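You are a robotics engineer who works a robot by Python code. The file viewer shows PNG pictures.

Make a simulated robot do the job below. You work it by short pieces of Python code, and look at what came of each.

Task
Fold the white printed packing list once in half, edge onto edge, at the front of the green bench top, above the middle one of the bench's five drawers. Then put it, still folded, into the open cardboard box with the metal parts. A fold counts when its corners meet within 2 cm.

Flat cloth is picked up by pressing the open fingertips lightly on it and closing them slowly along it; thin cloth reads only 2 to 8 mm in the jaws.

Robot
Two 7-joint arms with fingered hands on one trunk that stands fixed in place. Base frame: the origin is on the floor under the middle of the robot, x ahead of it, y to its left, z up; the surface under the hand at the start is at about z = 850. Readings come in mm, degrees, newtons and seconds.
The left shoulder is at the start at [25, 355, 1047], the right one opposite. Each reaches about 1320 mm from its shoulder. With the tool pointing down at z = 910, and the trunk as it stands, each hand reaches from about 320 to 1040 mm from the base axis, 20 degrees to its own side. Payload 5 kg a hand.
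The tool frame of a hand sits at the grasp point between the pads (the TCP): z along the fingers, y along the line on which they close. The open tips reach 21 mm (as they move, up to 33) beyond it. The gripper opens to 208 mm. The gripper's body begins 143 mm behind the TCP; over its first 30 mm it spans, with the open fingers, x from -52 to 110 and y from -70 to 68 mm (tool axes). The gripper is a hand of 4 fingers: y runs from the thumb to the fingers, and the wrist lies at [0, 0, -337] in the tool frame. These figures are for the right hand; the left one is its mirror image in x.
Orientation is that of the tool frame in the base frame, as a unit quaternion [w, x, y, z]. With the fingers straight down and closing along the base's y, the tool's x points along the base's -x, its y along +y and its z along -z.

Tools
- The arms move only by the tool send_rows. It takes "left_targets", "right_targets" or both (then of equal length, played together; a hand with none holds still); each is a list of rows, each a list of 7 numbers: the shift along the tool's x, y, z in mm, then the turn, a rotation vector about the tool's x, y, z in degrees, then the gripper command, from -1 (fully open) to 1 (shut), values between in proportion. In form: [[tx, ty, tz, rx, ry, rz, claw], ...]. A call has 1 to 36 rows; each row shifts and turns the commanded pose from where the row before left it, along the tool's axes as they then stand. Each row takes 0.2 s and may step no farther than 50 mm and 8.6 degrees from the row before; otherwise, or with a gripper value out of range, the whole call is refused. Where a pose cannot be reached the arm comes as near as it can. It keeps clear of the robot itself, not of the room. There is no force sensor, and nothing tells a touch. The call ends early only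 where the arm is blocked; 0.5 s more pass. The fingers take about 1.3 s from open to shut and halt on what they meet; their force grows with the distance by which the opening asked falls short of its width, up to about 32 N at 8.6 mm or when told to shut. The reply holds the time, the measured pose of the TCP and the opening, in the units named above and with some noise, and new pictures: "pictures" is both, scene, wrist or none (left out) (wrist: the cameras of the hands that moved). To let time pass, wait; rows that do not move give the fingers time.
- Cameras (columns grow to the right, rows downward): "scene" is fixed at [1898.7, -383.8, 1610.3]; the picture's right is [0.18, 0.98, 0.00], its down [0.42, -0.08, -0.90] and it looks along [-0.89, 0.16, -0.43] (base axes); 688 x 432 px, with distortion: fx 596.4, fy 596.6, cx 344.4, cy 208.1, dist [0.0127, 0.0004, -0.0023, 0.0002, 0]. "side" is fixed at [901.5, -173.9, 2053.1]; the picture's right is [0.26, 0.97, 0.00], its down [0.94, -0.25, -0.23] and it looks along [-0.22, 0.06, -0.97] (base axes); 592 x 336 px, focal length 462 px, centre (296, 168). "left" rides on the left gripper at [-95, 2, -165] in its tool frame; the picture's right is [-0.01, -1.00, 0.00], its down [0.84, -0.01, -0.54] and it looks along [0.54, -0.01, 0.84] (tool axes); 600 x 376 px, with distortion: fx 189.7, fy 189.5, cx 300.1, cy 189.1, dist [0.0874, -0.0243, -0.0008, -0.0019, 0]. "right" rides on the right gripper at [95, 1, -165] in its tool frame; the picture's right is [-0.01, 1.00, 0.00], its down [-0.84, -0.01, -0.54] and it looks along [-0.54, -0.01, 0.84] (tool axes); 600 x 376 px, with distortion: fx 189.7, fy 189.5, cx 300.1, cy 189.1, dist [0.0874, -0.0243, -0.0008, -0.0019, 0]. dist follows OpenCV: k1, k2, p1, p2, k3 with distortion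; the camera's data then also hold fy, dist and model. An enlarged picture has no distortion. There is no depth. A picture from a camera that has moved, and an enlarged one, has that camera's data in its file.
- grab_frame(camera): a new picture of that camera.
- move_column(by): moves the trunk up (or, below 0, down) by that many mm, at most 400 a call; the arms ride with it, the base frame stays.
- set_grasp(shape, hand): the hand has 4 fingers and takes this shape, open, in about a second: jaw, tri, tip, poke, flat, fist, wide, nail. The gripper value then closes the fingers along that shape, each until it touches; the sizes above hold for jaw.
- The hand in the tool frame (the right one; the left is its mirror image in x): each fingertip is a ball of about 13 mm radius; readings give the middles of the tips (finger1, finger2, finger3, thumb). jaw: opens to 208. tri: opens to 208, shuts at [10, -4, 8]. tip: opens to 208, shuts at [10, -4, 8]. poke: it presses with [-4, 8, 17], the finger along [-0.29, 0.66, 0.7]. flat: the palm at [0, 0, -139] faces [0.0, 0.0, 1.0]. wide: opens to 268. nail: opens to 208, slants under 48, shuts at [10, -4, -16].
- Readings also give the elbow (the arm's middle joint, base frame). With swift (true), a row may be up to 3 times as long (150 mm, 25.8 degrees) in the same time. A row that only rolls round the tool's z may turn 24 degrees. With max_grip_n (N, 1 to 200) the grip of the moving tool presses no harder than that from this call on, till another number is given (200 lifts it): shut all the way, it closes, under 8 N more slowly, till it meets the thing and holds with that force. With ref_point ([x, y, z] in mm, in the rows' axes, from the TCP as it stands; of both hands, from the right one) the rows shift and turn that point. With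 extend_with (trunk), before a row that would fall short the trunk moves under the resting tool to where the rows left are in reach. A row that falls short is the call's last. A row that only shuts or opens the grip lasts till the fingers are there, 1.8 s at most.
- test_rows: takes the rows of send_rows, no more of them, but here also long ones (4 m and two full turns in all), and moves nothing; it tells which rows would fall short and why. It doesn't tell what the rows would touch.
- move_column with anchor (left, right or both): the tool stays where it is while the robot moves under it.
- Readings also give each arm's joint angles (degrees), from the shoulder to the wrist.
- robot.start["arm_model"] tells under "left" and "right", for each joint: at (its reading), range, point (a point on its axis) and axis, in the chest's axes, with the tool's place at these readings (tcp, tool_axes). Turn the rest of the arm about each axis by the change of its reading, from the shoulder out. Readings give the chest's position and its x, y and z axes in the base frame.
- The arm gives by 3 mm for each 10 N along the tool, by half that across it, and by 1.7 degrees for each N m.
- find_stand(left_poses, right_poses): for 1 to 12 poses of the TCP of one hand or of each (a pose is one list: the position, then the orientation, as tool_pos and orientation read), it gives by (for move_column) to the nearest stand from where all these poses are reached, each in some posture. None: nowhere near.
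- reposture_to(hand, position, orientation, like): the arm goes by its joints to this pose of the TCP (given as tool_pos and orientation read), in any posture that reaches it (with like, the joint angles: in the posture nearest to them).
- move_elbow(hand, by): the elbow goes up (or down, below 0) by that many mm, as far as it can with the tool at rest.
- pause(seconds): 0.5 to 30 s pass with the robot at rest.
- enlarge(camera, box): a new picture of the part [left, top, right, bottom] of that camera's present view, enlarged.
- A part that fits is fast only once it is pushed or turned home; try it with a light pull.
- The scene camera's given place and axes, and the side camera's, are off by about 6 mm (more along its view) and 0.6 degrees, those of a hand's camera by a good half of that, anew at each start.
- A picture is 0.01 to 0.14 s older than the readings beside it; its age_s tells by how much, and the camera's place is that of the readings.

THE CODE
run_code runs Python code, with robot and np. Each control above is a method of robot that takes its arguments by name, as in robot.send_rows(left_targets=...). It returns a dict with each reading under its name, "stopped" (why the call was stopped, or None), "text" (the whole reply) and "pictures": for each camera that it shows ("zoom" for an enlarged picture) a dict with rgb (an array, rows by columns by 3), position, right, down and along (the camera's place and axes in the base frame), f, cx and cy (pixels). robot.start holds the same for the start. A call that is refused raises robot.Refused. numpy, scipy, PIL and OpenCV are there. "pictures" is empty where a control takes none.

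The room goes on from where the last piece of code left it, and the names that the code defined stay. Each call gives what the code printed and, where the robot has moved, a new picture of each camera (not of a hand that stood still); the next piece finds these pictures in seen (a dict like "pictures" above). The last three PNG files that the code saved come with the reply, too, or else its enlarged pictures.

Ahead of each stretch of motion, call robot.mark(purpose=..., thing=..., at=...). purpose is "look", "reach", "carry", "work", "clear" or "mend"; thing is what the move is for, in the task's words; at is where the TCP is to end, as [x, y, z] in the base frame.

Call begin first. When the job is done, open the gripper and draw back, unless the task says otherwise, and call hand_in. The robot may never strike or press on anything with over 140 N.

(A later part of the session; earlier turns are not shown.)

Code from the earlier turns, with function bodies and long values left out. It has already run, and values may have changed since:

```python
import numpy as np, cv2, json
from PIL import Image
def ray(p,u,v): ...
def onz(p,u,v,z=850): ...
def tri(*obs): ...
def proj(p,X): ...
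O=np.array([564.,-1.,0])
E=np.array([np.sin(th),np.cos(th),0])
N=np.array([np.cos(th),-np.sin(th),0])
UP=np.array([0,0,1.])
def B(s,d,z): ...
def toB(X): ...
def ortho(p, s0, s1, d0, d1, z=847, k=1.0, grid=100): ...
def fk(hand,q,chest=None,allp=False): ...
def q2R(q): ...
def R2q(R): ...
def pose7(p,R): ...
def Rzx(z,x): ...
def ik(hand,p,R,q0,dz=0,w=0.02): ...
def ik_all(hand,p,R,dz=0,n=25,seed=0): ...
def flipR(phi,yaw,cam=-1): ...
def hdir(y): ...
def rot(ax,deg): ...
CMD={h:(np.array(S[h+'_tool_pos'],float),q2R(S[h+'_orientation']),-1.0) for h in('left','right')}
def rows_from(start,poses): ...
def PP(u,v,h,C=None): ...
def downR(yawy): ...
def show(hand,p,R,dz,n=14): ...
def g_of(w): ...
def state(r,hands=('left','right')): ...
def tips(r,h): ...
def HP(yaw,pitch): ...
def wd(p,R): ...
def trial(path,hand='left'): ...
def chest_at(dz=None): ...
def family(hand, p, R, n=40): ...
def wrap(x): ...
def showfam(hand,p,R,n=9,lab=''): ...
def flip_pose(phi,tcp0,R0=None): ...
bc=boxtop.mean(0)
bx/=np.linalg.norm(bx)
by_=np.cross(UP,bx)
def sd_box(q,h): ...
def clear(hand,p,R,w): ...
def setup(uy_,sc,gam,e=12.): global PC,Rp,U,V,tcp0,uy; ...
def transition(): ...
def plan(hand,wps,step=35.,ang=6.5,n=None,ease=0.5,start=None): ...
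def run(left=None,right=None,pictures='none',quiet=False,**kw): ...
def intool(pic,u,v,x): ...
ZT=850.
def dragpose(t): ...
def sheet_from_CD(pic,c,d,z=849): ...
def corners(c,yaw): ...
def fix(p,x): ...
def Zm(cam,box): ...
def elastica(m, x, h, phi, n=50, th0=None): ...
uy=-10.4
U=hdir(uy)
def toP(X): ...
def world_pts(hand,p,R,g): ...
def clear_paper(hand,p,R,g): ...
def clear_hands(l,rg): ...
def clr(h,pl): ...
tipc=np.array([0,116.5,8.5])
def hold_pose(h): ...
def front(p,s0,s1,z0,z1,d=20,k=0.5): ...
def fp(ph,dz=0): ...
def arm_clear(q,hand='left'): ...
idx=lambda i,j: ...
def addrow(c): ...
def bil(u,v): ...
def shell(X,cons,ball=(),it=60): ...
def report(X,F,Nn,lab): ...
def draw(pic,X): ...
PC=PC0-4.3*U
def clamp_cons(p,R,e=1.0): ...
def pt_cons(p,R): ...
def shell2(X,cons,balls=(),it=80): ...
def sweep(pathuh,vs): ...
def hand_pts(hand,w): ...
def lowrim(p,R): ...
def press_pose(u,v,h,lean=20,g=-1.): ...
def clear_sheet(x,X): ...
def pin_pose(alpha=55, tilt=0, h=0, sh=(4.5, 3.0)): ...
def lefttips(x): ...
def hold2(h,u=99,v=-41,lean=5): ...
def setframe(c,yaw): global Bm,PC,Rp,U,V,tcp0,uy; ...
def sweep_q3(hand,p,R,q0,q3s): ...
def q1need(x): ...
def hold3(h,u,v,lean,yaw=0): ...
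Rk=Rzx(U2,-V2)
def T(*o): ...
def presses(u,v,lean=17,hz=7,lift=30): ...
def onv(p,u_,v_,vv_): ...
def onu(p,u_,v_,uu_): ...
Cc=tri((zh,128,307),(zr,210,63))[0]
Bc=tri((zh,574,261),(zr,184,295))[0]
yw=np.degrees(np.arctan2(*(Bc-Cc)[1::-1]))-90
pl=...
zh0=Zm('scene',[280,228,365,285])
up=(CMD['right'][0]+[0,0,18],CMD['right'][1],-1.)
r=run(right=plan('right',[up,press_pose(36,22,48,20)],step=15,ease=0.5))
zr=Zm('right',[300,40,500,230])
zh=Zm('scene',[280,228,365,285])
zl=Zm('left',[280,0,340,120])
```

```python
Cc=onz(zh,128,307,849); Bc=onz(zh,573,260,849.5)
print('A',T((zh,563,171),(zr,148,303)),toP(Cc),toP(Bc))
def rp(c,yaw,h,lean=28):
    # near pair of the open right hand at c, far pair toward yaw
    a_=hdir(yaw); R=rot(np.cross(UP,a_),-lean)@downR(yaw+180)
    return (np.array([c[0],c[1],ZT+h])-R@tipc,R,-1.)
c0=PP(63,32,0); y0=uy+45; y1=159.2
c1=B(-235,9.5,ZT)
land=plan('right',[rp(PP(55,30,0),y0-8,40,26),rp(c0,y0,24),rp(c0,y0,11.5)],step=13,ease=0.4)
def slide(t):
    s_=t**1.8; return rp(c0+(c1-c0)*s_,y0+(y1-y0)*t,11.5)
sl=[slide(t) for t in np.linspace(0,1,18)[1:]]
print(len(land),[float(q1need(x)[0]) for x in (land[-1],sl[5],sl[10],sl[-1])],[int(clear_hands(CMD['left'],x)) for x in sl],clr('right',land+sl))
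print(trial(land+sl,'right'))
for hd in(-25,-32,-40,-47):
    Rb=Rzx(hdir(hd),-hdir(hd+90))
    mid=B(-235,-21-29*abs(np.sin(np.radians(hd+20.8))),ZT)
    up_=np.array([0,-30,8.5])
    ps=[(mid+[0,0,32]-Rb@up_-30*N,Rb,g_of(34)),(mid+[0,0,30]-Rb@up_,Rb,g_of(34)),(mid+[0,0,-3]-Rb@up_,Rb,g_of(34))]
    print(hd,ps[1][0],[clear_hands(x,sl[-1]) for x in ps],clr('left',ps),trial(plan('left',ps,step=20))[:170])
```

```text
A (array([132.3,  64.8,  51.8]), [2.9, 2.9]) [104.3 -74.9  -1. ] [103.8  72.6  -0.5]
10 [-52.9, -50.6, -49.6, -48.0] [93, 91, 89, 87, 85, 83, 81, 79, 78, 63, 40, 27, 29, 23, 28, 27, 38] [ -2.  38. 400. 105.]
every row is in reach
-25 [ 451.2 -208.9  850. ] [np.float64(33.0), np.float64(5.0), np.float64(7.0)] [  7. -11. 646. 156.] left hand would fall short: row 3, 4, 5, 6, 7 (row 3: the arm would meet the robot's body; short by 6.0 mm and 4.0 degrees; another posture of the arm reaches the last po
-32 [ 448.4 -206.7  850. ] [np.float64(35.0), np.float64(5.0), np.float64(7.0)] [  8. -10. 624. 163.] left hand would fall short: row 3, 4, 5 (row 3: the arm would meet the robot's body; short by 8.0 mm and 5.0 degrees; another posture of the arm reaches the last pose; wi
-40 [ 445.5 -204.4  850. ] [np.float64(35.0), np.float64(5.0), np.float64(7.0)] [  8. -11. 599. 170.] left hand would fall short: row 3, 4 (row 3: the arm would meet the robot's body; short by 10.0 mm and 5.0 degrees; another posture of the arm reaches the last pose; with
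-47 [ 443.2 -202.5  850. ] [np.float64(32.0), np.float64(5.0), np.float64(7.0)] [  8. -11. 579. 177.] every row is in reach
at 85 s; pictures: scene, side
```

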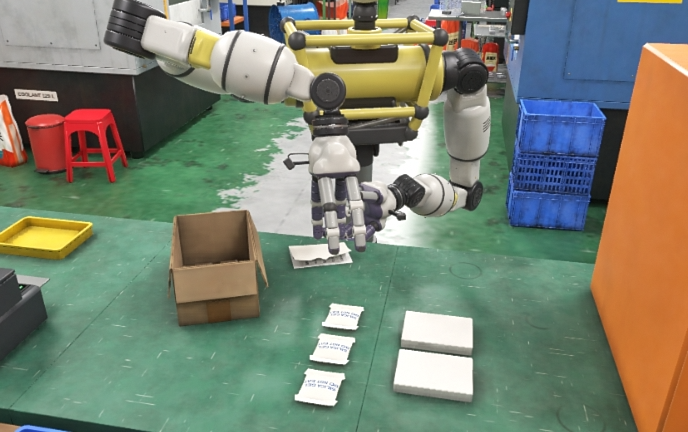

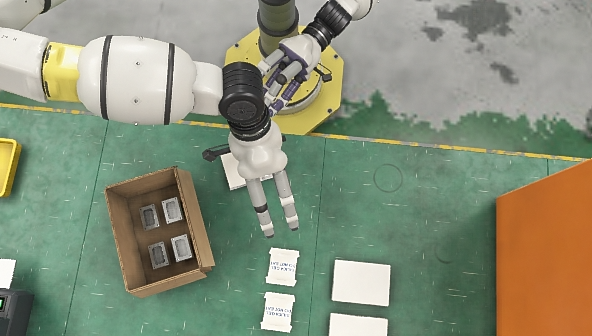

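```python
def clear(hand,p,R,w):
    hp=hand_pts(hand,w); X=p+hp[:,:3]@R.T; rr=hp[:,3]; b=toB(X)
    bench=np.minimum(sd_box(b-[0,400,ZT-27],np.array([2000,400,27])),sd_box(b-[0,420,ZT-300],np.array([2000,400,300])))
    hand_=(sd_box(b-[-282,0,722],np.array([85,18,12]))-rr).min()
    cab=(sd_box(b-[864,521,1000],np.array([400,400,400]))-rr).min()
    q=np.stack([(X-bc)@bx,(X-bc)@by_,X[:,2]-919],1)
    box=(sd_box(q,np.array([123+15,84+28,72]))-rr).min()
    return np.array([(bench-rr).min(),hand_,cab,box]).round(0)
robot.mark(purpose='mend',thing='packing list: slide its curled corner over the bench edge',at=[float(x) for x in sl[-1][0]])
r=run(right=land+[rp(c0,y0,10.5)]); print(toP(tips(r,'right'))[:2])
zhA=Zm('scene',[280,228,365,285]); zlA=Zm('left',[280,0,340,120])
def slide(t):
    s_=t**1.8; return rp(c0+(c1-c0)*s_,y0+(y1-y0)*t,10.5)
r=run(right=[slide(t) for t in(0.02,0.07,0.13,0.19,0.24,0.27)]); print(toP(tips(r,'right'))[:2])
zh=Zm('scene',[280,228,365,285]); zr=Zm('right',[300,30,520,230])
Image.fromarray(zhA['rgb']).save('o1.png');Image.fromarray(zh['rgb']).save('o2.png');Image.fromarray(zr['rgb']).save('o3.png')
```

```text
right pos [ 658.2 -103.4  924.5] err [-1.3  1.5  1.8] ang [-0.3  0.5  0.1] w 207.5 q [-59.8, 142.8, 60.8, 120.6, -90.7, 46.6, 37.0] elb [396.9, -635.4, 1374.5]
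   tips [[28.9, 116.3, 8.1], [-30.3, 116.5, 8.3], [-29.2, -115.8, 8.8], [28.8, -116.9, 8.4]]
t 87.5 stopped None chest [-0.5, 0.4, 1177.5]
[[81.7 12.7 13.6]
 [39.8 54.5 13.5]]
right pos [601.7 -83.6 927.6] err [-2.4  1.4  4.9] ang [-0.1  0.1 -0.1] w 207.2 q [-60.6, 140.9, 60.9, 119.2, -70.7, 43.7, -7.3] elb [393.4, -653.1, 1365.2]
   tips [[28.9, 116.3, 8.1], [-30.3, 116.5, 8.3], [-29.2, -115.8, 8.8], [28.8, -116.9, 8.4]]
t 89.2 stopped None chest [0.1, 0.9, 1178.1]
[[78.5 21.8 16.1]
 [21.3 36.8 15.9]]
at 89 s; pictures: scene, right, side, o1.png, o2.png, o3.png
```

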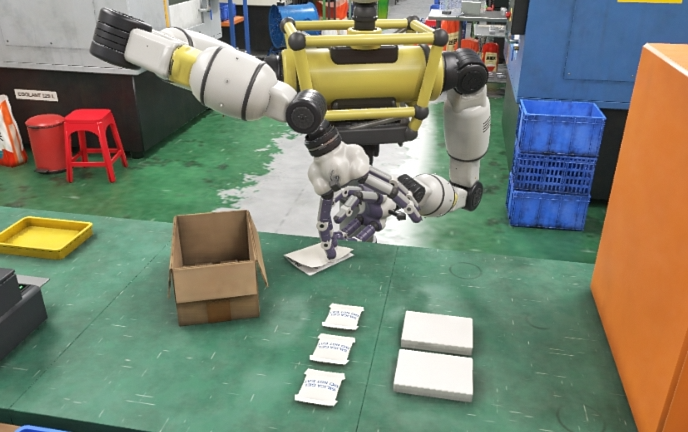

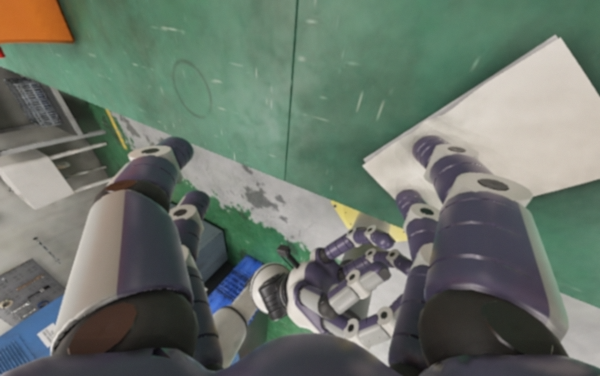

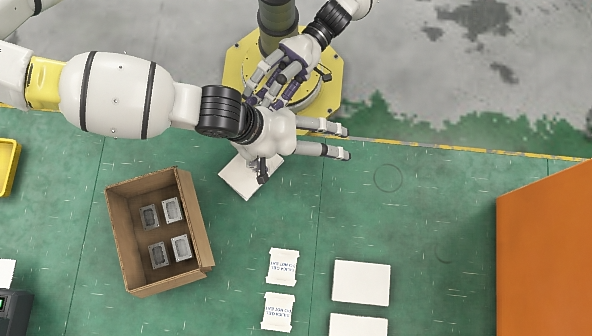

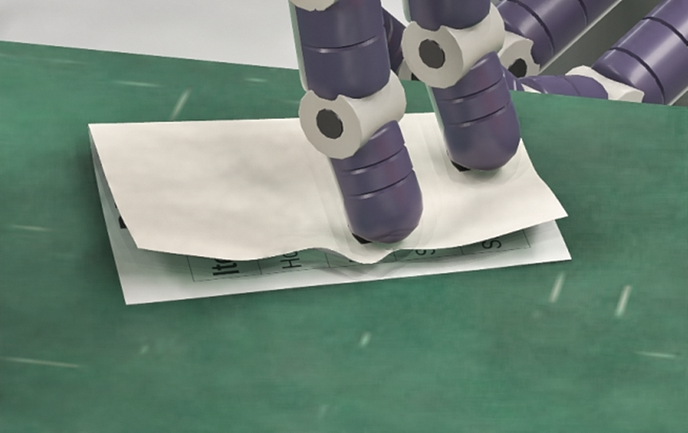

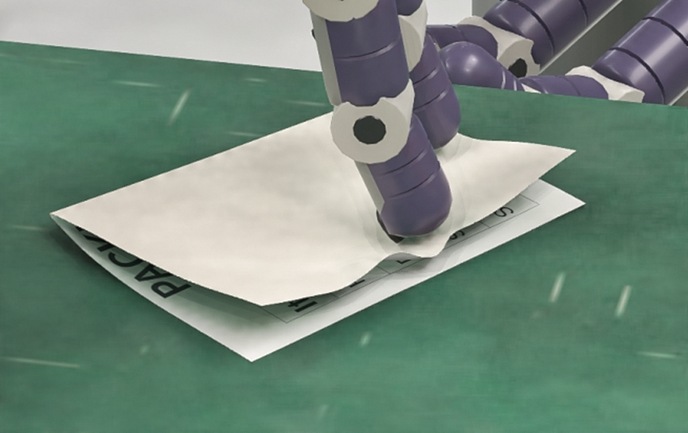

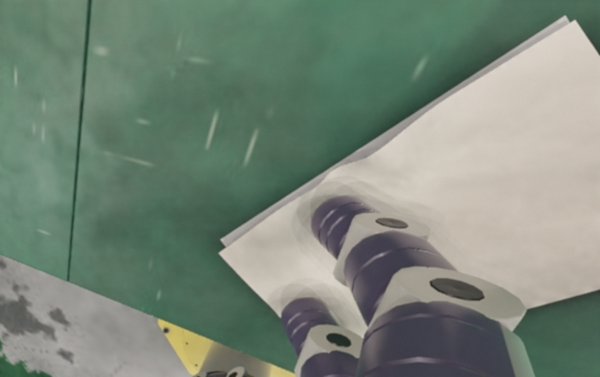

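```python
def sheet_CB(Cc,Bc):
    yw=np.degrees(np.arctan2(*(Bc-Cc)[1::-1]))-90; return (Bc+Cc)/2-104*hdir(yw),yw%360
c,yw=sheet_CB(onz(zh,252,361,849.5),onz(zh,586,203,849.5)); setframe(c,yw)
print(yw,'tips in sheet',toP(tips(r,'right'))[:2])
ts=np.linspace(0,1,15)[1:]; ts=0.27+0.73*(0.5*ts+0.5*(3*ts**2-2*ts**3))
def slide(t):
    s_=t**1.8; return rp(c0+(c1+4*N-c0)*s_,y0+(y1-y0)*t,11.5)
pl=[slide(t) for t in ts]
print(np.abs(np.array(rows_from(CMD['right'],pl))).max(0),min(clear_hands(CMD['left'],x) for x in pl))
r=run(right=pl); print(toB(tips(r,'right'))[:2])
zh=Zm('scene',[262,212,352,275]); zr=Zm('right',[330,60,560,270]); zl=Zm('left',[250,70,350,220]); 
```

```text
33.41344006470845 tips in sheet [[79.9 14.5 16.1]
 [39.  57.3 15.9]]
[21.9  3.6  1.9  0.   3.4  6.4  1. ] 22.0
right pos [ 397.9 -189.1  928.1] err [-2.8  1.3  4.4] ang [ 0.1 -0.2  0.2] w 207.6 q [-57.9, 139.9, 58.5, 122.3, -44.2, 70.5, -97.1] elb [377.7, -660.5, 1378.5]
   tips [[28.8, 117.1, 7.1], [-30.3, 116.5, 8.3], [-29.2, -115.8, 8.8], [28.8, -116.9, 8.4]]
t 92.7 stopped None chest [0.4, 1.0, 1178.6]
[[-205.5   11.6  867.1]
 [-264.6   10.7  866.2]]
at 93 s; pictures: scene, right, side, 451_zoom.png, 452_zoom.png, 453_zoom.png
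```

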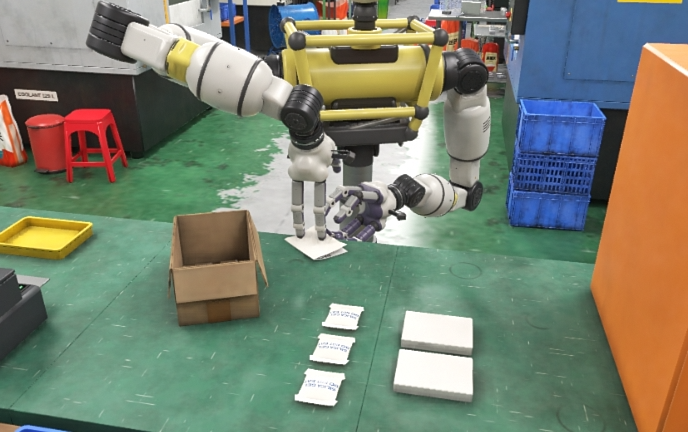

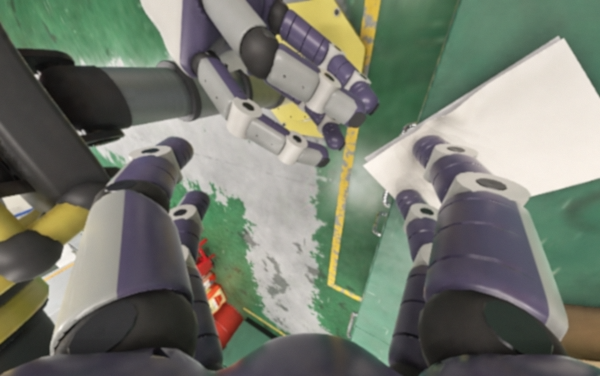

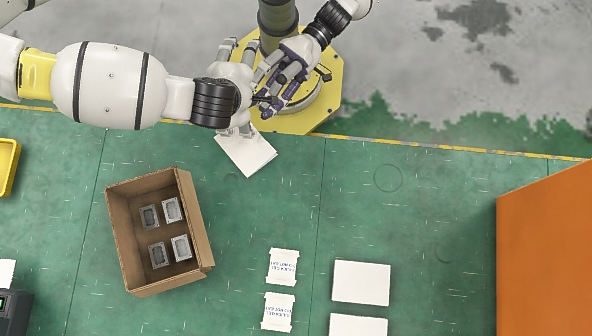

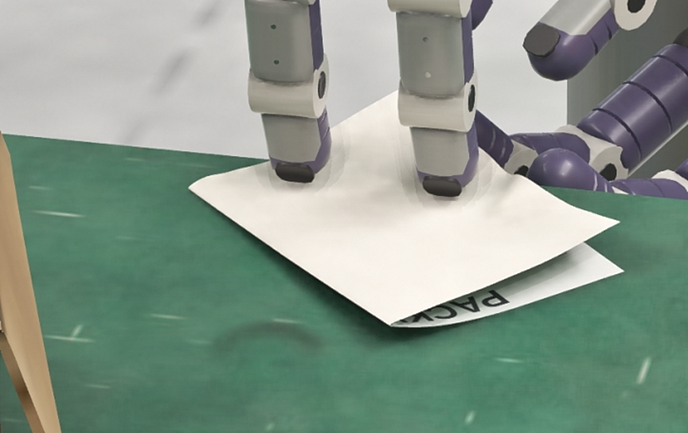

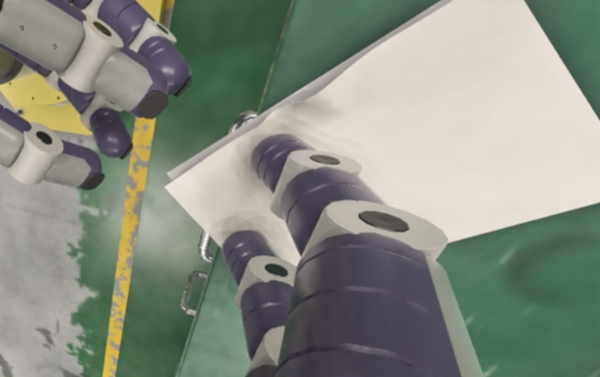

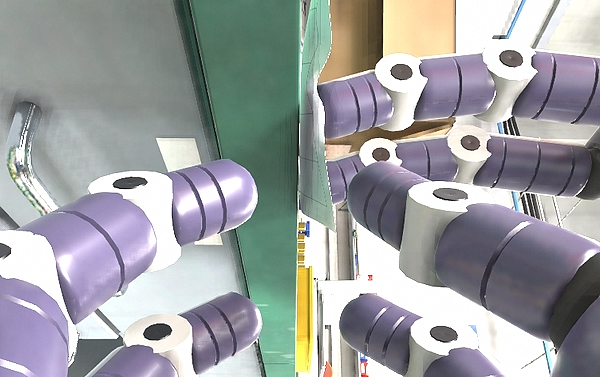

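```python
Cc=onz(zh,624,270,849); Bq=onz(zr,167,173,849); Fl=onz(zh,188,187,851)
print('C',toB(Cc),'B',toB(Bq),'foldL',toB(Fl),'A',toB(onz(zr,165,186,867)),np.linalg.norm(Cc-Bq))
sA=toB(Bq)[0]
upin=np.array([-28.8,-29.5,8.6])
def push(d,h,s=None): return (B(sA if s is None else s,d,ZT+h)-Rk@upin,Rk,g_of(34))
wl=[push(-45,42,sA+25),push(-22,36),push(-22,14),push(-22,-1.5)]
pl=plan('left',wl,step=14,ease=0.6)
print(len(pl),[int(clear_hands(x,CMD['right'])) for x in pl],clr('left',pl),trial(pl))
robot.mark(purpose='mend',thing='packing list: bend its curled corner back over the bench edge',at=[float(x) for x in pl[-1][0]])
r=run(left=pl); print(toB(tips(r,'left')))
zh=Zm('scene',[262,212,352,275]); zr=Zm('right',[330,90,480,230]); zl=Zm('left',[250,70,350,220]); 
```

```text
C [-123.8   57.4  849. ] B [-232.8  -41.9  849. ] foldL [-301.7   30.1  851. ] A [-233.9  -39.1  867. ] 147.40979076970822
10 [32, 28, 25, 25, 24, 19, 18, 17, 18, 19] [  8.  25. 550. 168.] every row is in reach
left pos [ 432.6 -222.   820.7] err [ 0.2 -1.2  1.7] ang [-0.3 -0.1 -0.1] w 33.0 q [-21.5, -2.6, -41.3, 125.4, -147.3, 28.4, -45.9] elb [-140.3, 305.4, 693.2]
   tips [[-28.8, 28.6, 8.1], [29.0, 30.0, 8.8], [28.3, -30.1, 8.5], [-28.7, -29.7, 8.8]]
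t 95.2 stopped None chest [0.2, 0.8, 1177.6]
[[-233.8  -21.7  792.1]
 [-282.5  -52.8  790.8]
 [-281.4  -52.9  850.9]
 [-234.   -21.3  850.4]]
at 95 s; pictures: scene, left, side, 457_zoom.png, 458_zoom.png, 459_zoom.png
```

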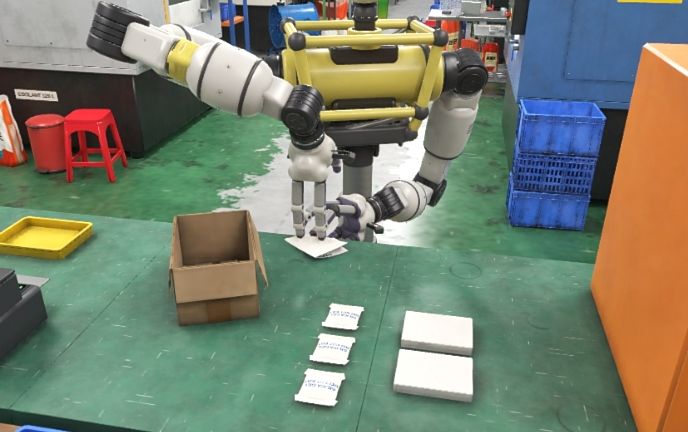

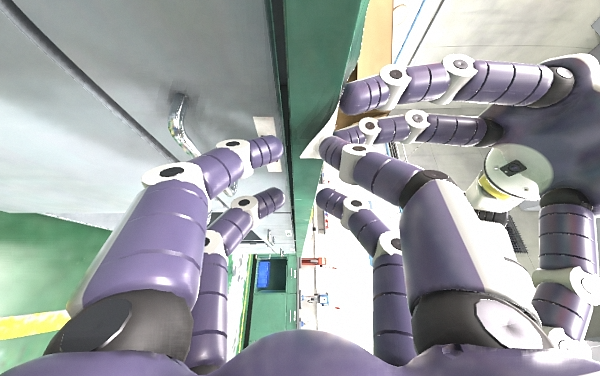

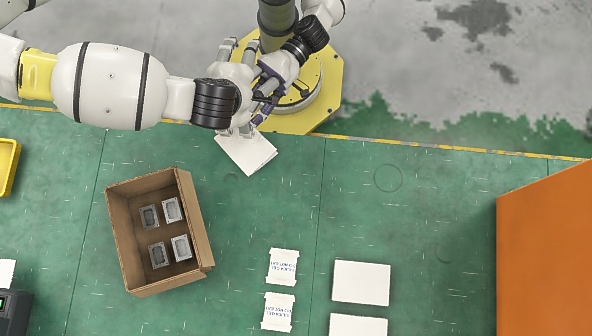

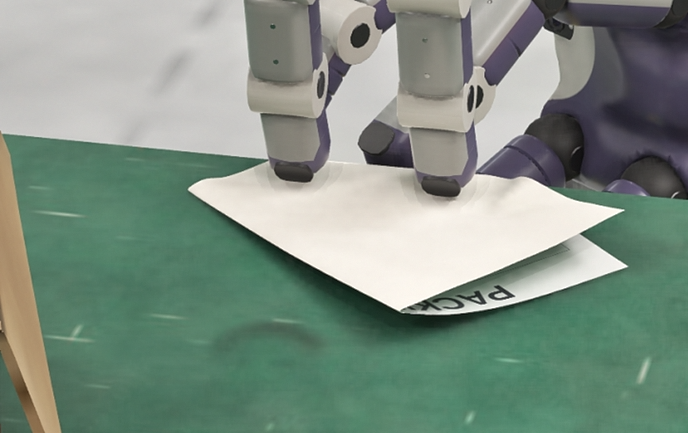

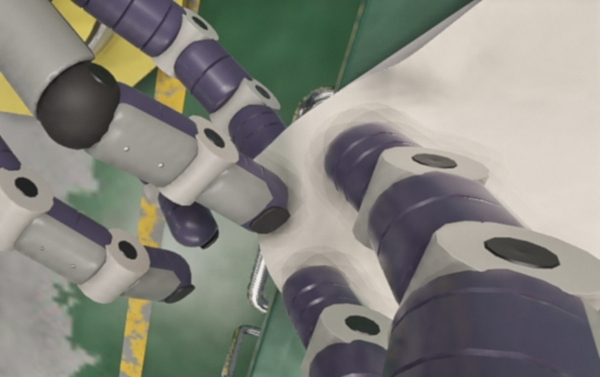

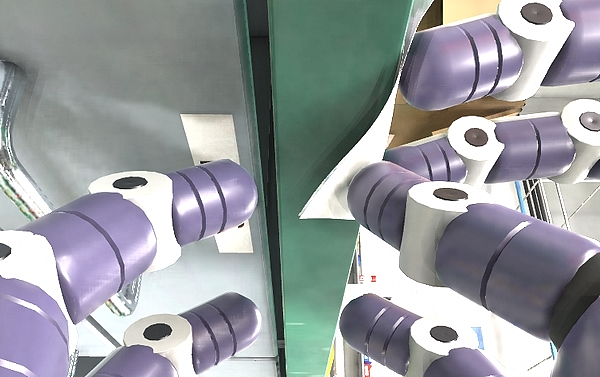

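```python
def ons(p,u_,v_,s):
    o,d=ray(p,u_,v_); t=(s-(o-O)@E)/(d@E); return toB(o+t*d).round(1)
print('corner',ons(zl,299,217,sA),ons(zl,301,219,sA))
print('cmd left',CMD['left'][0],'cmd right',CMD['right'][0],r['t'])
print('C',toB(onz(zh,627,266,849)),'foldL',toB(onz(zh,187,189,851)))
```

```text
corner [-232.8  -30.7  818.4] [-232.8  -31.6  819.1]
cmd left [ 432.4 -220.8  819. ] cmd right [ 400.7 -190.4  923.7] 95.2
C [-123.3   54.1  849. ] foldL [-301.6   31.7  851. ]
at 95 s; pictures: none, as the robot has not moved
```

```python
wl=[push(-24,16),push(-40,28,sA+8),push(-68,30,sA+30)]
pl=plan('left',wl,step=15,ease=0.6); print(len(pl),trial(pl))
robot.mark(purpose='clear',thing='packing list: let its corner up',at=[float(x) for x in pl[-1][0]])
r=run(left=pl); print(toB(tips(r,'left')))
zh=Zm('scene',[262,212,352,275]); zr=Zm('right',[330,90,480,230]); zl=Zm('left',[260,40,340,180]); 
```

```text
7 every row is in reach
left pos [ 398.8 -177.1  852.1] err [-1.3 -0.7  1.6] ang [ 0.1  0.2 -0.1] w 33.0 q [-25.9, 0.4, -40.3, 133.8, -148.6, 31.9, -44.3] elb [-177.9, 335.0, 705.6]
   tips [[-28.8, 28.6, 8.1], [29.0, 30.0, 8.8], [28.3, -30.1, 8.5], [-28.7, -29.7, 8.8]]
t 97.0 stopped None chest [0.2, 0.6, 1178.5]
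[[-203.7  -69.4  823.4]
 [-252.3 -100.6  822.1]
 [-251.6 -100.2  882.2]
 [-204.1  -68.7  881.7]]
at 97 s; pictures: scene, left, side, 463_zoom.png, 464_zoom.png, 465_zoom.png
```

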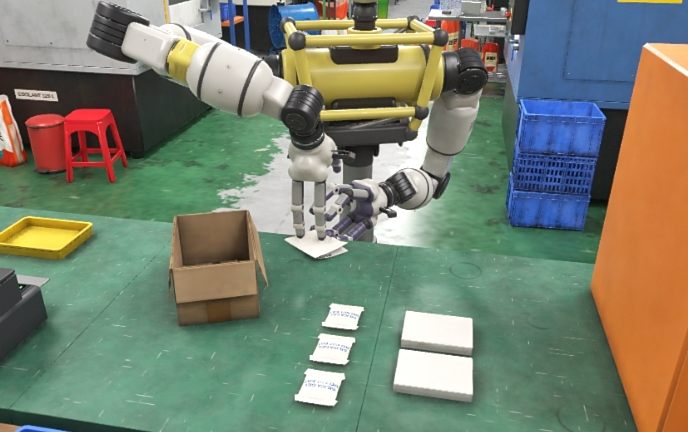

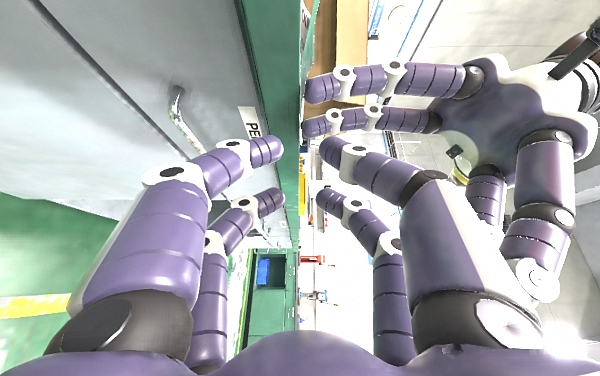

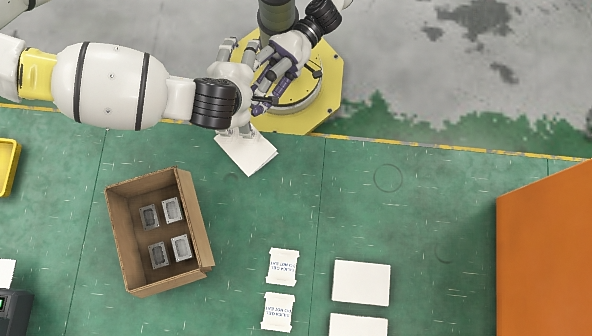

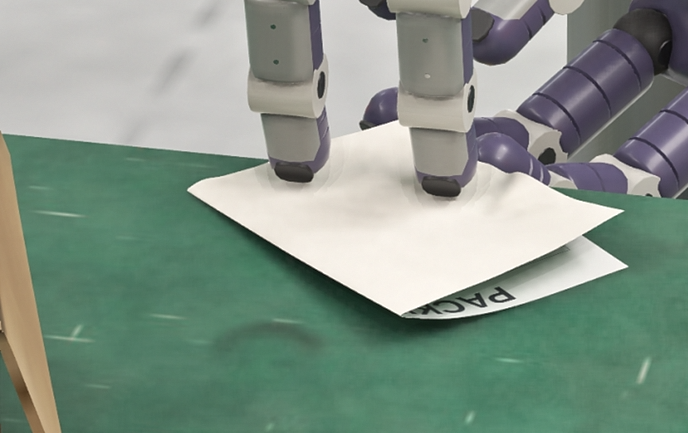

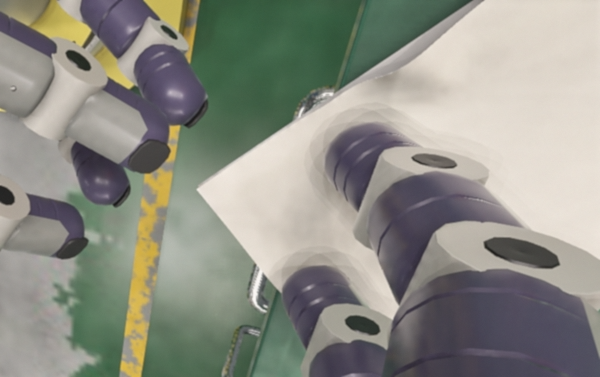

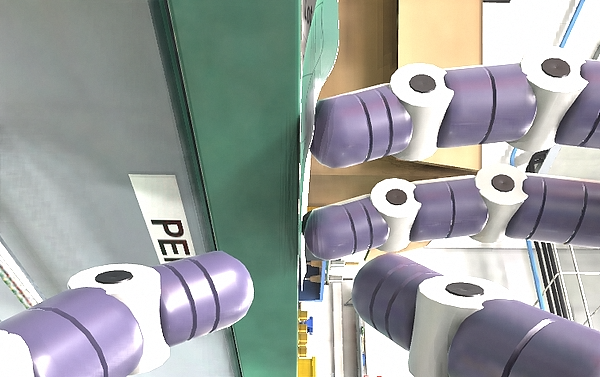

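```python
p_,R_,g_=CMD['right']
robot.mark(purpose='clear',thing='packing list: lift off to see that the fold holds',at=[float(x) for x in p_+[0,0,42]])
r=run(right=[(p_+[0,0,z],R_,g_) for z in(5,14,26,37,42)]); print(toB(tips(r,'right'))[:2])
zh=Zm('scene',[272,215,356,272]); zr=Zm('right',[330,40,580,240]); zl=Zm('left',[260,0,340,170]); 
```

```text
right pos [ 399.2 -189.   968.7] err [-1.5  1.4  3. ] ang [0.2 0.2 0. ] w 207.6 q [-55.2, 139.6, 60.1, 121.2, -40.5, 73.8, -97.2] elb [366.9, -662.1, 1395.2]
   tips [[28.8, 117.1, 7.1], [-30.3, 116.5, 8.3], [-29.2, -115.8, 8.8], [28.8, -116.9, 8.4]]
t 98.5 stopped None chest [0.3, 0.8, 1178.4]
[[-205.3   12.4  907. ]
 [-264.4   11.3  906.1]]
at 99 s; pictures: scene, right, side, 468_zoom.png, 469_zoom.png, 470_zoom.png
```

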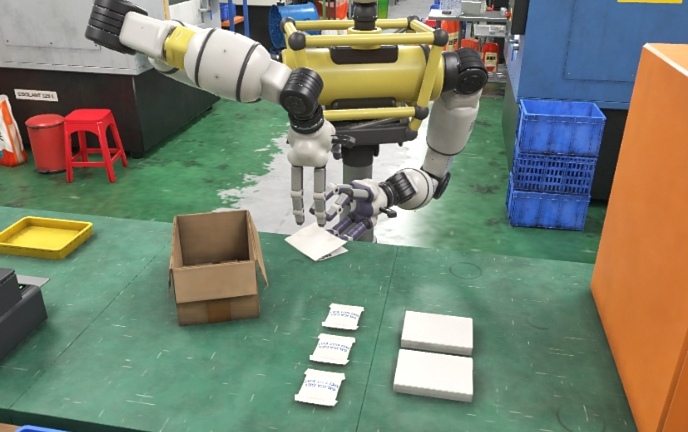

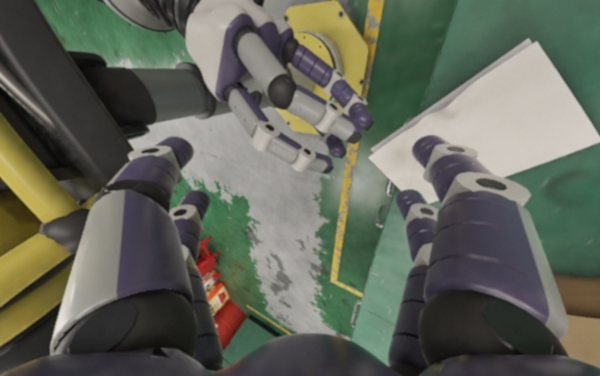

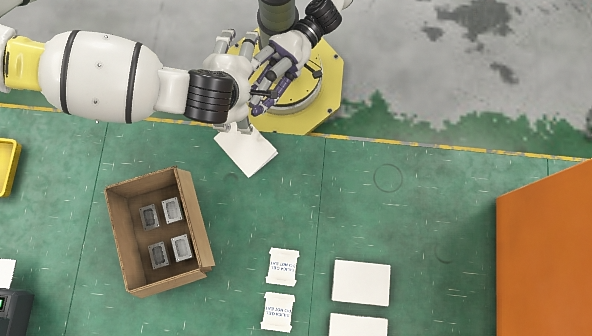

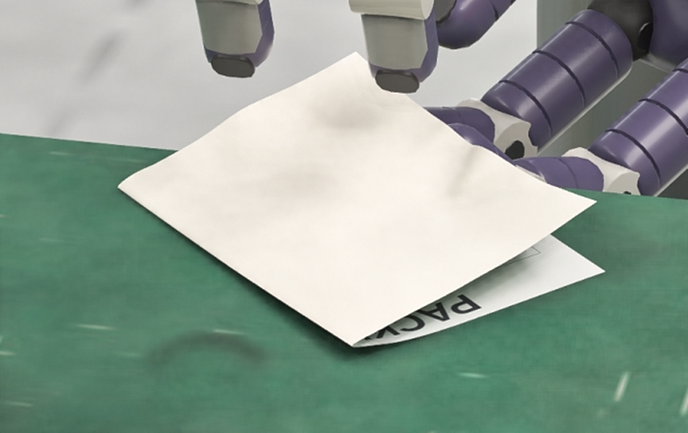

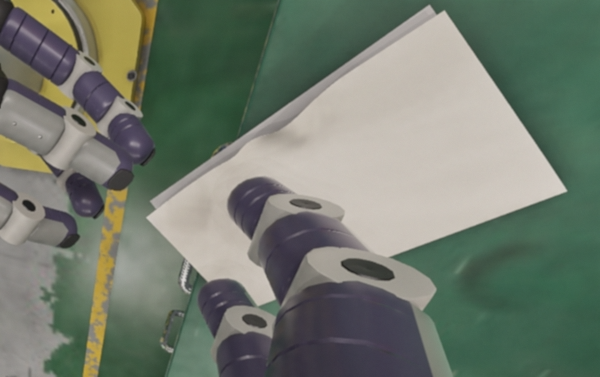

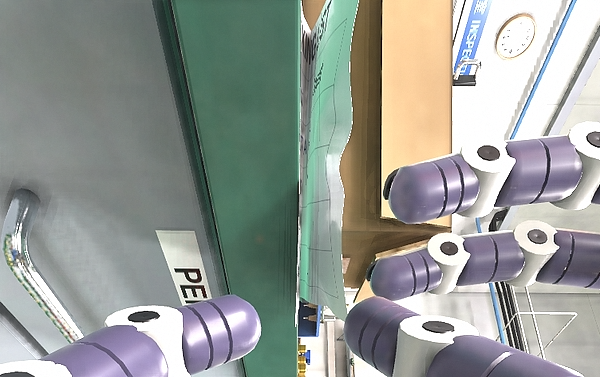

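```python
Cc=tri((zh,605,270),(zr,430,5))[0]; Dd=tri((zh,597,202),(zr,443,11))[0]; Aa=tri((zh,357,52),(zr,147,217))[0]; Bq=onz(zr,150,201,849)
c,yw=sheet_CB(Cc,Bq); setframe(c,yw); print(PC,uy)
print('C',toP(Cc),'D',toP(Dd),'gap',np.linalg.norm(Cc-Dd).round(1),'A',toP(Aa),'B',toP(Bq),'gap',np.linalg.norm(Aa-Bq).round(1))
print('foldR',T((zh,352,345),(zr,567,189)),'foldL',toP(onz(zh,118,187,851)))
print('open edge',[onu(zl,*q,102) for q in((358,0),(351,40),(351,85),(352,125),(346,148),(340,172),(343,190),(342,230),(344,280),(347,310))])
print('right upper',[onv(zh,*q,-73.5) for q in((352,345),(400,318),(450,290),(500,262),(550,234),(597,202))])
print('right lower',[onv(zh,*q,-73.5) for q in((385,345),(420,338),(470,320),(540,295),(605,270))])
print('left upper',[onv(zh,*q,73.5) for q in((118,187),(130,175),(178,150),(250,104),(300,80),(357,52))])
print('fold line',[onu(zh,*q,0) for q in((118,187),(170,224),(230,265),(290,305),(352,345))])
zz=Zm('scene',[305,240,352,265])
```

```text
[ 554.7 -264.3  850. ] 116.91541833785288
C [104.  -74.2   1.4] D [102.9 -70.9  26.6] gap 25.4 A [102.1  70.6  27.1] B [104.   74.2  -1. ] gap 28.4
foldR (array([  1.7, -72.8,   7.3]), [1.9, 1.9]) foldL [ 4.  73.6  1. ]
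open edge [array([-50.4,  22.7]), array([-38. ,  20.7]), array([-23.2,  21.6]), array([-9.3, 22.9]), array([-0.8, 20.8]), array([ 8.3, 18.6]), array([15.4, 20.3]), array([31.8, 20.7]), array([54. , 22.9]), array([68.2, 25.1])]
right upper [array([3.3, 6.5]), array([22.5, 10.1]), array([42.8, 13.9]), array([63.3, 17.7]), array([84.1, 21.5]), array([103.9,  27.4])]
right lower [array([16.4,  1.9]), array([30.4, -0.3]), array([50.9, -0.4]), array([80. , -0.6]), array([107.5,  -0.2])]
left upper [array([3.9, 1.1]), array([9. , 4.2]), array([29.1,  7.9]), array([59.7, 16.9]), array([81.3, 20. ]), array([106.1,  23.9])]
fold line [array([66.9,  5.2]), array([32.9,  5.5]), array([-5.1,  6.6]), array([-41.8,   8. ]), array([-78.4,   9.9])]
at 99 s; pictures: 472_zoom.png
```

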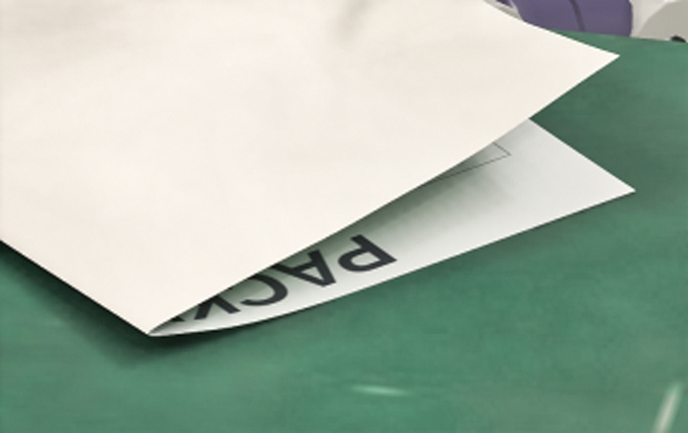

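```python
psi=-51.; Hd=hdir(psi); Lf=np.cross(UP,Hd)
u2=hdir(psi+180); v2=np.cross(UP,u2)
pin_in=B(-192,-21,ZT); PC2=pin_in-91*u2-2*v2
cA=PP(35,-10,0); cB=PC2+35*u2-10*v2; dy=(psi+180)-uy
print('slide',toB(cA),'->',toB(cB),'turn',dy,'centroid',toB(PC2+52*u2))
Rdn=Rzx(Hd,-Lf); Rup=Rzx(Hd,Lf)
tk=pin_in-29*Lf-9*Hd; prek=tk-47*Hd+[0,0,6]
land=plan('right',[rp(cA,159.2,30),rp(cA,159.2,11)],step=14,ease=0.4)
sl=plan('right',[rp(cB,159.2+dy,11)],step=10,ang=4,ease=0.7,start=land[-1])
plR=[CMD['right']]*12+land+sl
GW=g_of(50)
wl=[(prek-12*Hd,Rdn@rot([0,0,1],-8),g_of(36))]+[(prek-12*Hd*(1-k/4),Rdn@rot([0,0,1],-45*k),g_of(36)+(GW-g_of(36))*k/4) for k in(1,2,3,4)]
plL=plan('left',wl,step=25,ang=8.3,ease=0.1)
n=max(len(plL),len(plR)); plR=[CMD['right']]*(n-len(land)-len(sl))+land+sl; plL=plL+[plL[-1]]*(n-len(plL))
print(n,[int(clear_hands(a_,b_)) for a_,b_ in zip(plL,plR)],clr('left',plL),clr('right',plR))
def sheet_clear(x,C,u,hh=(-5,28)):
    X,rr=world_pts('left',*x); v=np.cross(UP,u); q=np.stack([(X-C)@u-52,(X-C)@v,X[:,2]-ZT-sum(hh)/2],1)
    return int((sd_box(q,np.array([53,74,(hh[1]-hh[0])/2]))-rr).min())
print([min(sheet_clear(x,PC,U),sheet_clear(x,PC2,u2)) for x in plL])
print(robot.test_rows(left_targets=rows_from(CMD['left'],plL+[(tk,Rup,GW)]),right_targets=rows_from(CMD['right'],plR+[plR[-1]]))['text'])
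print(clear_hands((tk+[0,0,6],Rup,GW),plR[-1]))
```

```text
slide [-218.5   65.6  850. ] -> [-209.8   33.4  850. ] turn 12.084581662147116 centroid [-209.9   13.7  850. ]
24 [63, 66, 71, 73, 74, 73, 71, 69, 67, 66, 65, 65, 74, 79, 67, 54, 40, 26, 14, 18, 29, 23, 25, 32] [ 43.  83. 552. 235.] [ -2. 115. 571.  76.]
[24, 32, 31, 30, 30, 29, 28, 28, 27, 27, 26, 26, 25, 25, 24, 24, 23, 22, 22, 21, 21, 21, 22, 23]
every row is in reach
left fingertips at the last pose, as now bent (base frame): [[431.0, -209.0, 880.0], [477.0, -174.0, 881.0], [477.0, -174.0, 821.0], [432.0, -210.0, 821.0]]
right fingertips at the last pose, as now bent (base frame): [[524.0, -179.0, 864.0], [516.0, -236.0, 864.0], [312.0, -205.0, 973.0], [321.0, -148.0, 975.0]]
26.0
at 99 s; pictures: scene, side
```

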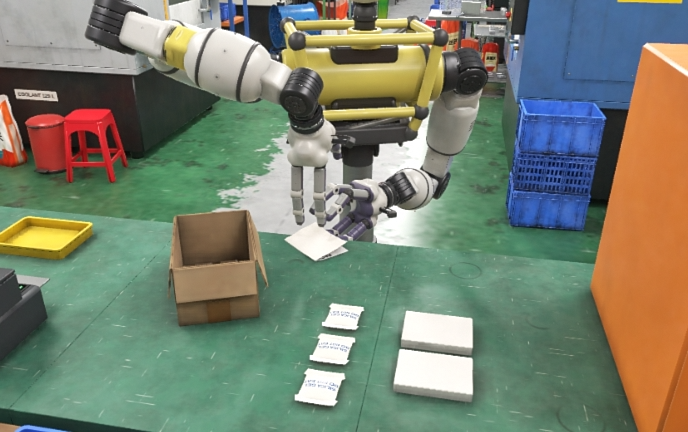

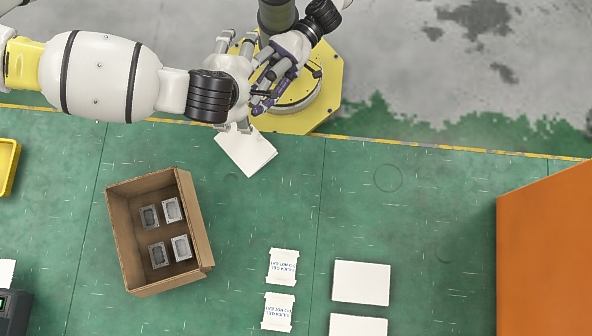

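```python
from PIL import Image
a=Zm('scene',[272,215,356,272]); b=Zm('left',[200,0,400,220]); c=Zm('right',[330,40,580,240])
Image.fromarray(a['rgb']).save('a.png');Image.fromarray(b['rgb']).save('b.png');Image.fromarray(c['rgb']).save('c.png')
for p in plL[::3]+[plL[-1]]: print(p[0].round(0), p[1][:,1].round(2), round(p[2],2))
for p in plR[::2]+[plR[-1]]: print(p[0].round(0), (p[0]+p[1]@tipc).round(0), round(p[2],2))
print(min(clear_hands(l,r) for l,r in zip(plL,plR)), clr('left',plL), clr('right',plR))
```

```text
[ 407. -150.  854.] [-0.1 -0.1 -1. ] 0.66
[ 412. -139.  856.] [-0.3 -0.3 -0.9] 0.64
[ 413. -141.  856.] [-0.6 -0.5 -0.7] 0.62
[ 414. -142.  856.] [-0.7 -0.6 -0.3] 0.6
[ 415. -143.  856.] [-0.8 -0.6  0.1] 0.58
[ 416. -145.  856.] [-0.7 -0.6  0.5] 0.56
[ 417. -146.  856.] [-0.5 -0.4  0.8] 0.55
[ 418. -147.  856.] [-0.2 -0.1  1. ] 0.53
[ 418. -148.  856.] [-0.  0.  1.] 0.52
[ 401. -190.  966.] [ 493. -225.  904.] -1.0
[ 401. -190.  966.] [ 493. -225.  904.] -1.0
[ 401. -190.  966.] [ 493. -225.  904.] -1.0
[ 401. -190.  966.] [ 493. -225.  904.] -1.0
[ 401. -190.  966.] [ 493. -225.  904.] -1.0
[ 401. -190.  966.] [ 493. -225.  904.] -1.0
[ 414. -191.  965.] [ 506. -226.  903.] -1.0
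[ 443. -193.  957.] [ 535. -228.  895.] -1.0
[ 455. -193.  943.] [ 548. -229.  880.] -1.0
[ 455. -193.  923.] [ 548. -229.  861.] -1.0
[ 443. -194.  923.] [ 538. -222.  861.] -1.0
[ 427. -194.  923.] [ 525. -212.  861.] -1.0
[ 423. -194.  923.] [ 521. -209.  861.] -1.0
14.0 [ 43.  83. 552. 235.] [ -2. 115. 571.  76.]
at 99 s; pictures: a.png, b.png, c.png
```

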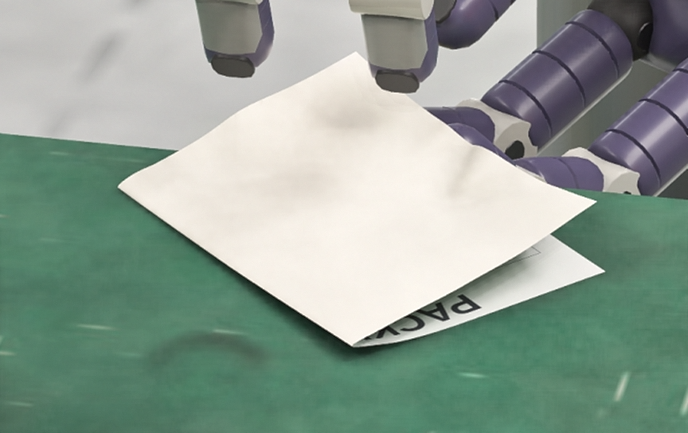

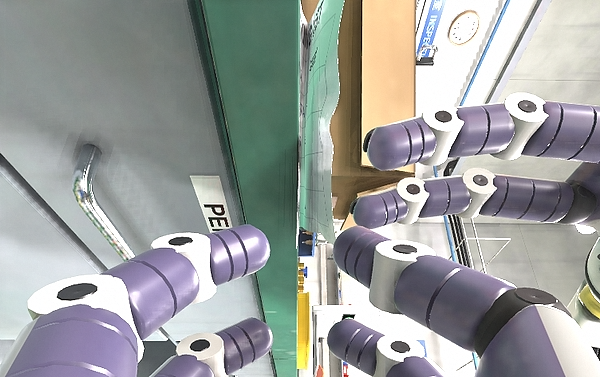

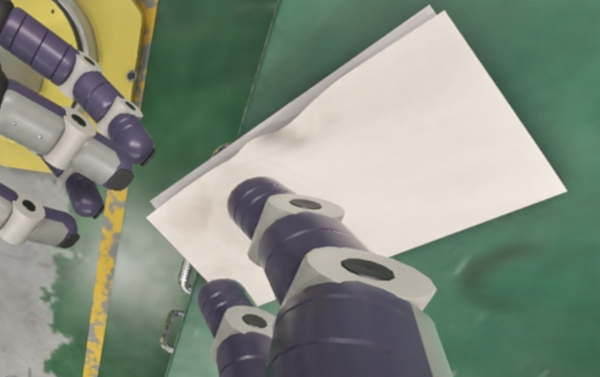

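```python
robot.mark(purpose='mend',thing='packing list',at=[float(x) for x in plR[-1][0]])
r=run(left=plL,right=plR)
a=Zm('scene',[272,215,356,272]); b=Zm('left',[260,0,340,170]); c=Zm('right',[330,40,580,240])
Image.fromarray(a['rgb']).save('a.png');Image.fromarray(b['rgb']).save('b.png');Image.fromarray(c['rgb']).save('c.png')
print(tips(r,'left').round(1), tips(r,'right').round(1))
```

```text
left pos [ 418.7 -149.4  857.9] err [ 0.3 -1.6  1.9] ang [-0.   0.3 -0. ] w 49.9 q [-35.3, -12.3, -31.2, 135.5, -137.4, 41.6, 115.7] elb [-237.9, 229.1, 757.3]
   tips [[-28.6, 38.1, 9.0], [29.0, 37.0, 8.0], [28.8, -37.0, 8.7], [-29.2, -37.7, 8.0]]
right pos [ 423.1 -193.1  926.9] err [0.1 0.9 3.7] ang [ 0.  -0.3 -0.1] w 207.6 q [-60.1, 144.0, 60.2, 117.0, -44.7, 76.6, -107.8] elb [404.3, -628.6, 1379.1]
   tips [[28.8, 117.1, 7.1], [-30.3, 116.5, 8.3], [-29.2, -115.8, 8.8], [28.8, -116.9, 8.4]]
t 103.8 stopped None chest [0.4, 0.7, 1177.7]
[[ 402.4 -174.4  896.1]
 [ 446.5 -137.3  894.7]
 [ 446.3 -138.1  820.7]
 [ 400.8 -174.   820.3]] [[ 526.8 -179.9  866.3]
 [ 516.6 -238.1  865.4]
 [ 313.2 -205.7  972.8]
 [ 321.3 -148.3  973.8]]
at 104 s; pictures: scene, right, left, side, a.png, b.png, c.png
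```

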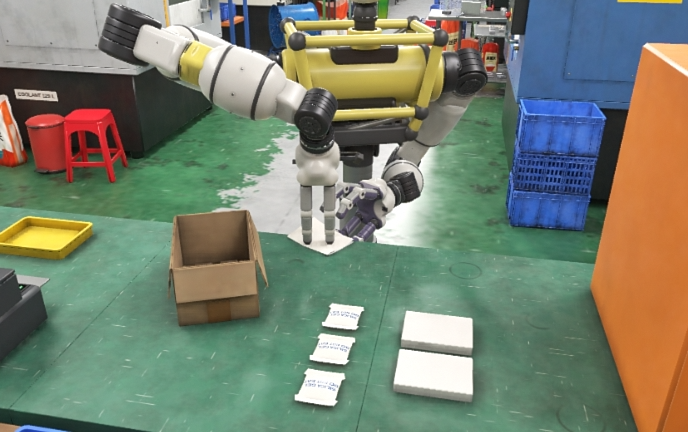

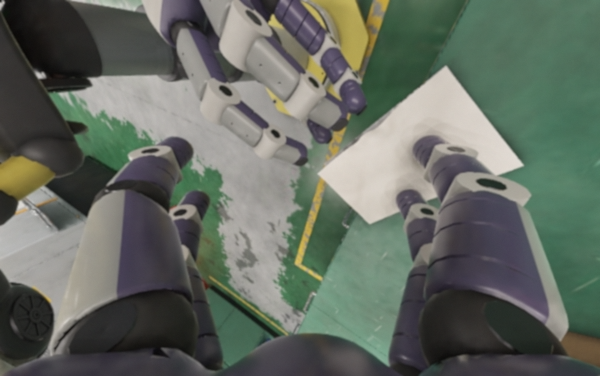

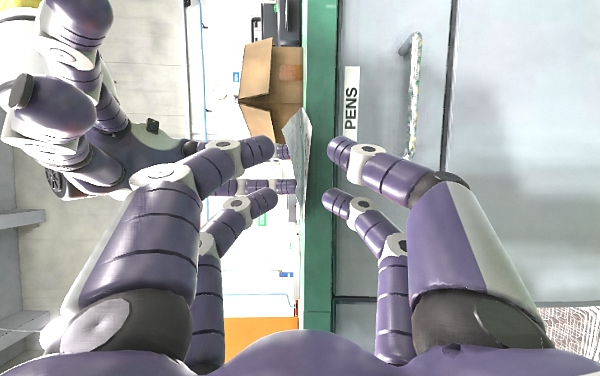

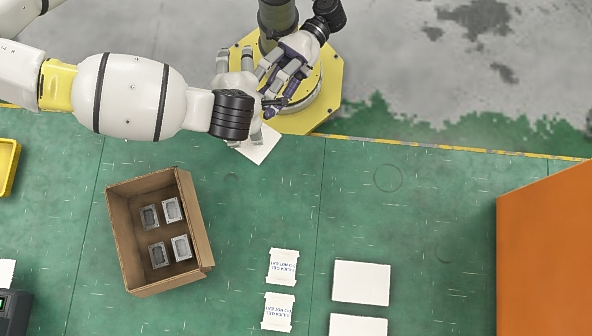

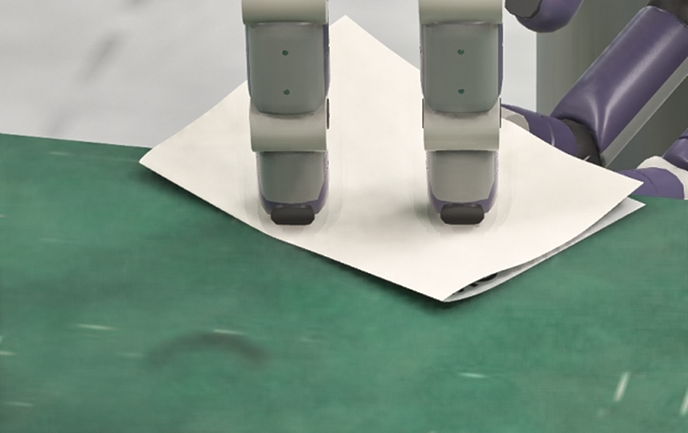

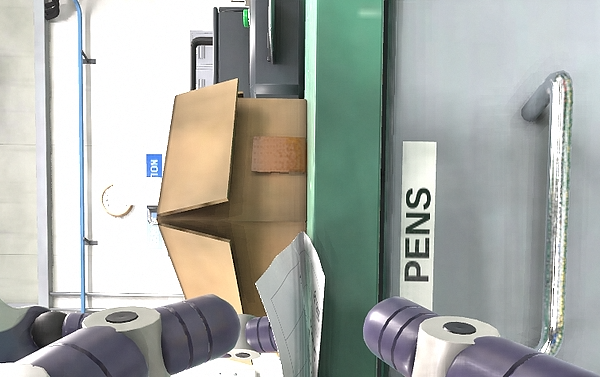

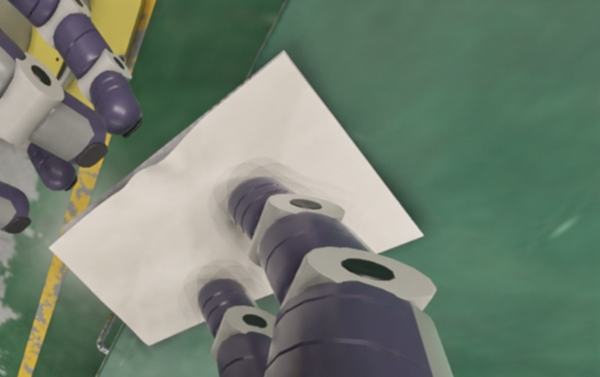

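```python
for nm,ua,uc in [('foldL',(139,161),(149,345)),('foldR',(444,301),(424,236)),('A',(346,15),(49,244)),('D',(644,182),(285,50))]:
    X,e=tri((a,*ua),(c,*uc)); print(nm,X,e,toB(X).round(0))
print('C',onz(a,645,205,851).round(1))
print('b A',tri((b,255,284),(a,346,15)), tri((b,255,284),(c,49,244)))
fl,_=tri((a,139,161),(c,149,345)); fr,_=tri((a,444,301),(c,424,236))
print((fl+fr)/2, np.degrees(np.arctan2(*(fr-fl)[1::-1]))+90, np.linalg.norm(fr-fl))
print(PC2, toB(tk), Hd, Lf)
```

```text
foldL [ 478.6 -286.8  857.2] [1.4, 1.4] [-297.   22.  857.]
foldR [ 593.7 -196.1  856.7] [2.2, 2.2] [-172.   97.  857.]
A [ 419.8 -204.3  878.6] [0.1, 0.1] [-241.  -63.  879.]
D [ 529.8 -115.2  860. ] [1.3, 1.3] [-119.    9.  860.]
C [ 530.4 -113.5  851. ]
b A (array([ 417.6, -204. ,  877.7]), [0.3, 0.3]) (array([ 419.1, -205. ,  877.9]), [0.3, 0.3])
[ 536.2 -241.4  857. ] 128.23847845279715 146.54265590605354
[ 535.  -242.5  850. ] [-212.5  -43.4  850. ] [ 0.6 -0.8  0. ] [ 0.8  0.6 -0. ]
at 104 s; pictures: none, as the robot has not moved
```

```python
setframe((536.0,-241.6),128.6)
for h in [0,-5,-10,-15]:
    print(h,proj(b,PP(104,74,h)).round(0))
print('edge pts',[proj(b,PP(104,v,0)).round(0) for v in (74,30,0,-40)])
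tkk=tk+np.array([0,0,8.])
print(toP(tkk+Rup@np.array([29,0,8])),toP(tkk+Rup@np.array([-29,0,8])))
pl=plan('left',[(tkk,Rup,g_of(54))],step=14)
print(len(pl),clr('left',pl),min(clear_hands(l,CMD['right']) for l in pl),trial(pl))
for w in (54,40,20,0):
    print(w,clear('left',tk+[0,0,1],Rup,w),clear_hands((tk+[0,0,1],Rup,g_of(w)),CMD['right']))
```

```text
0 [[316. 275.]]
-5 [[327. 275.]]
-10 [[338. 276.]]
-15 [[349. 276.]]
edge pts [array([[316., 275.]]), array([[313., 363.]]), array([[311., 413.]]), array([[309., 470.]])]
[91.9  4.   8. ] [91.5 62.   8. ]
4 [  8.  56. 610. 188.] 26.0 every row is in reach
54 [  8.  50. 610. 188.] 25.0
40 [  8.  54. 610. 188.] 25.0
20 [  8.  61. 610. 188.] 24.0
0 [  8.  69. 610. 188.] 22.0
at 104 s; pictures: scene, side
```

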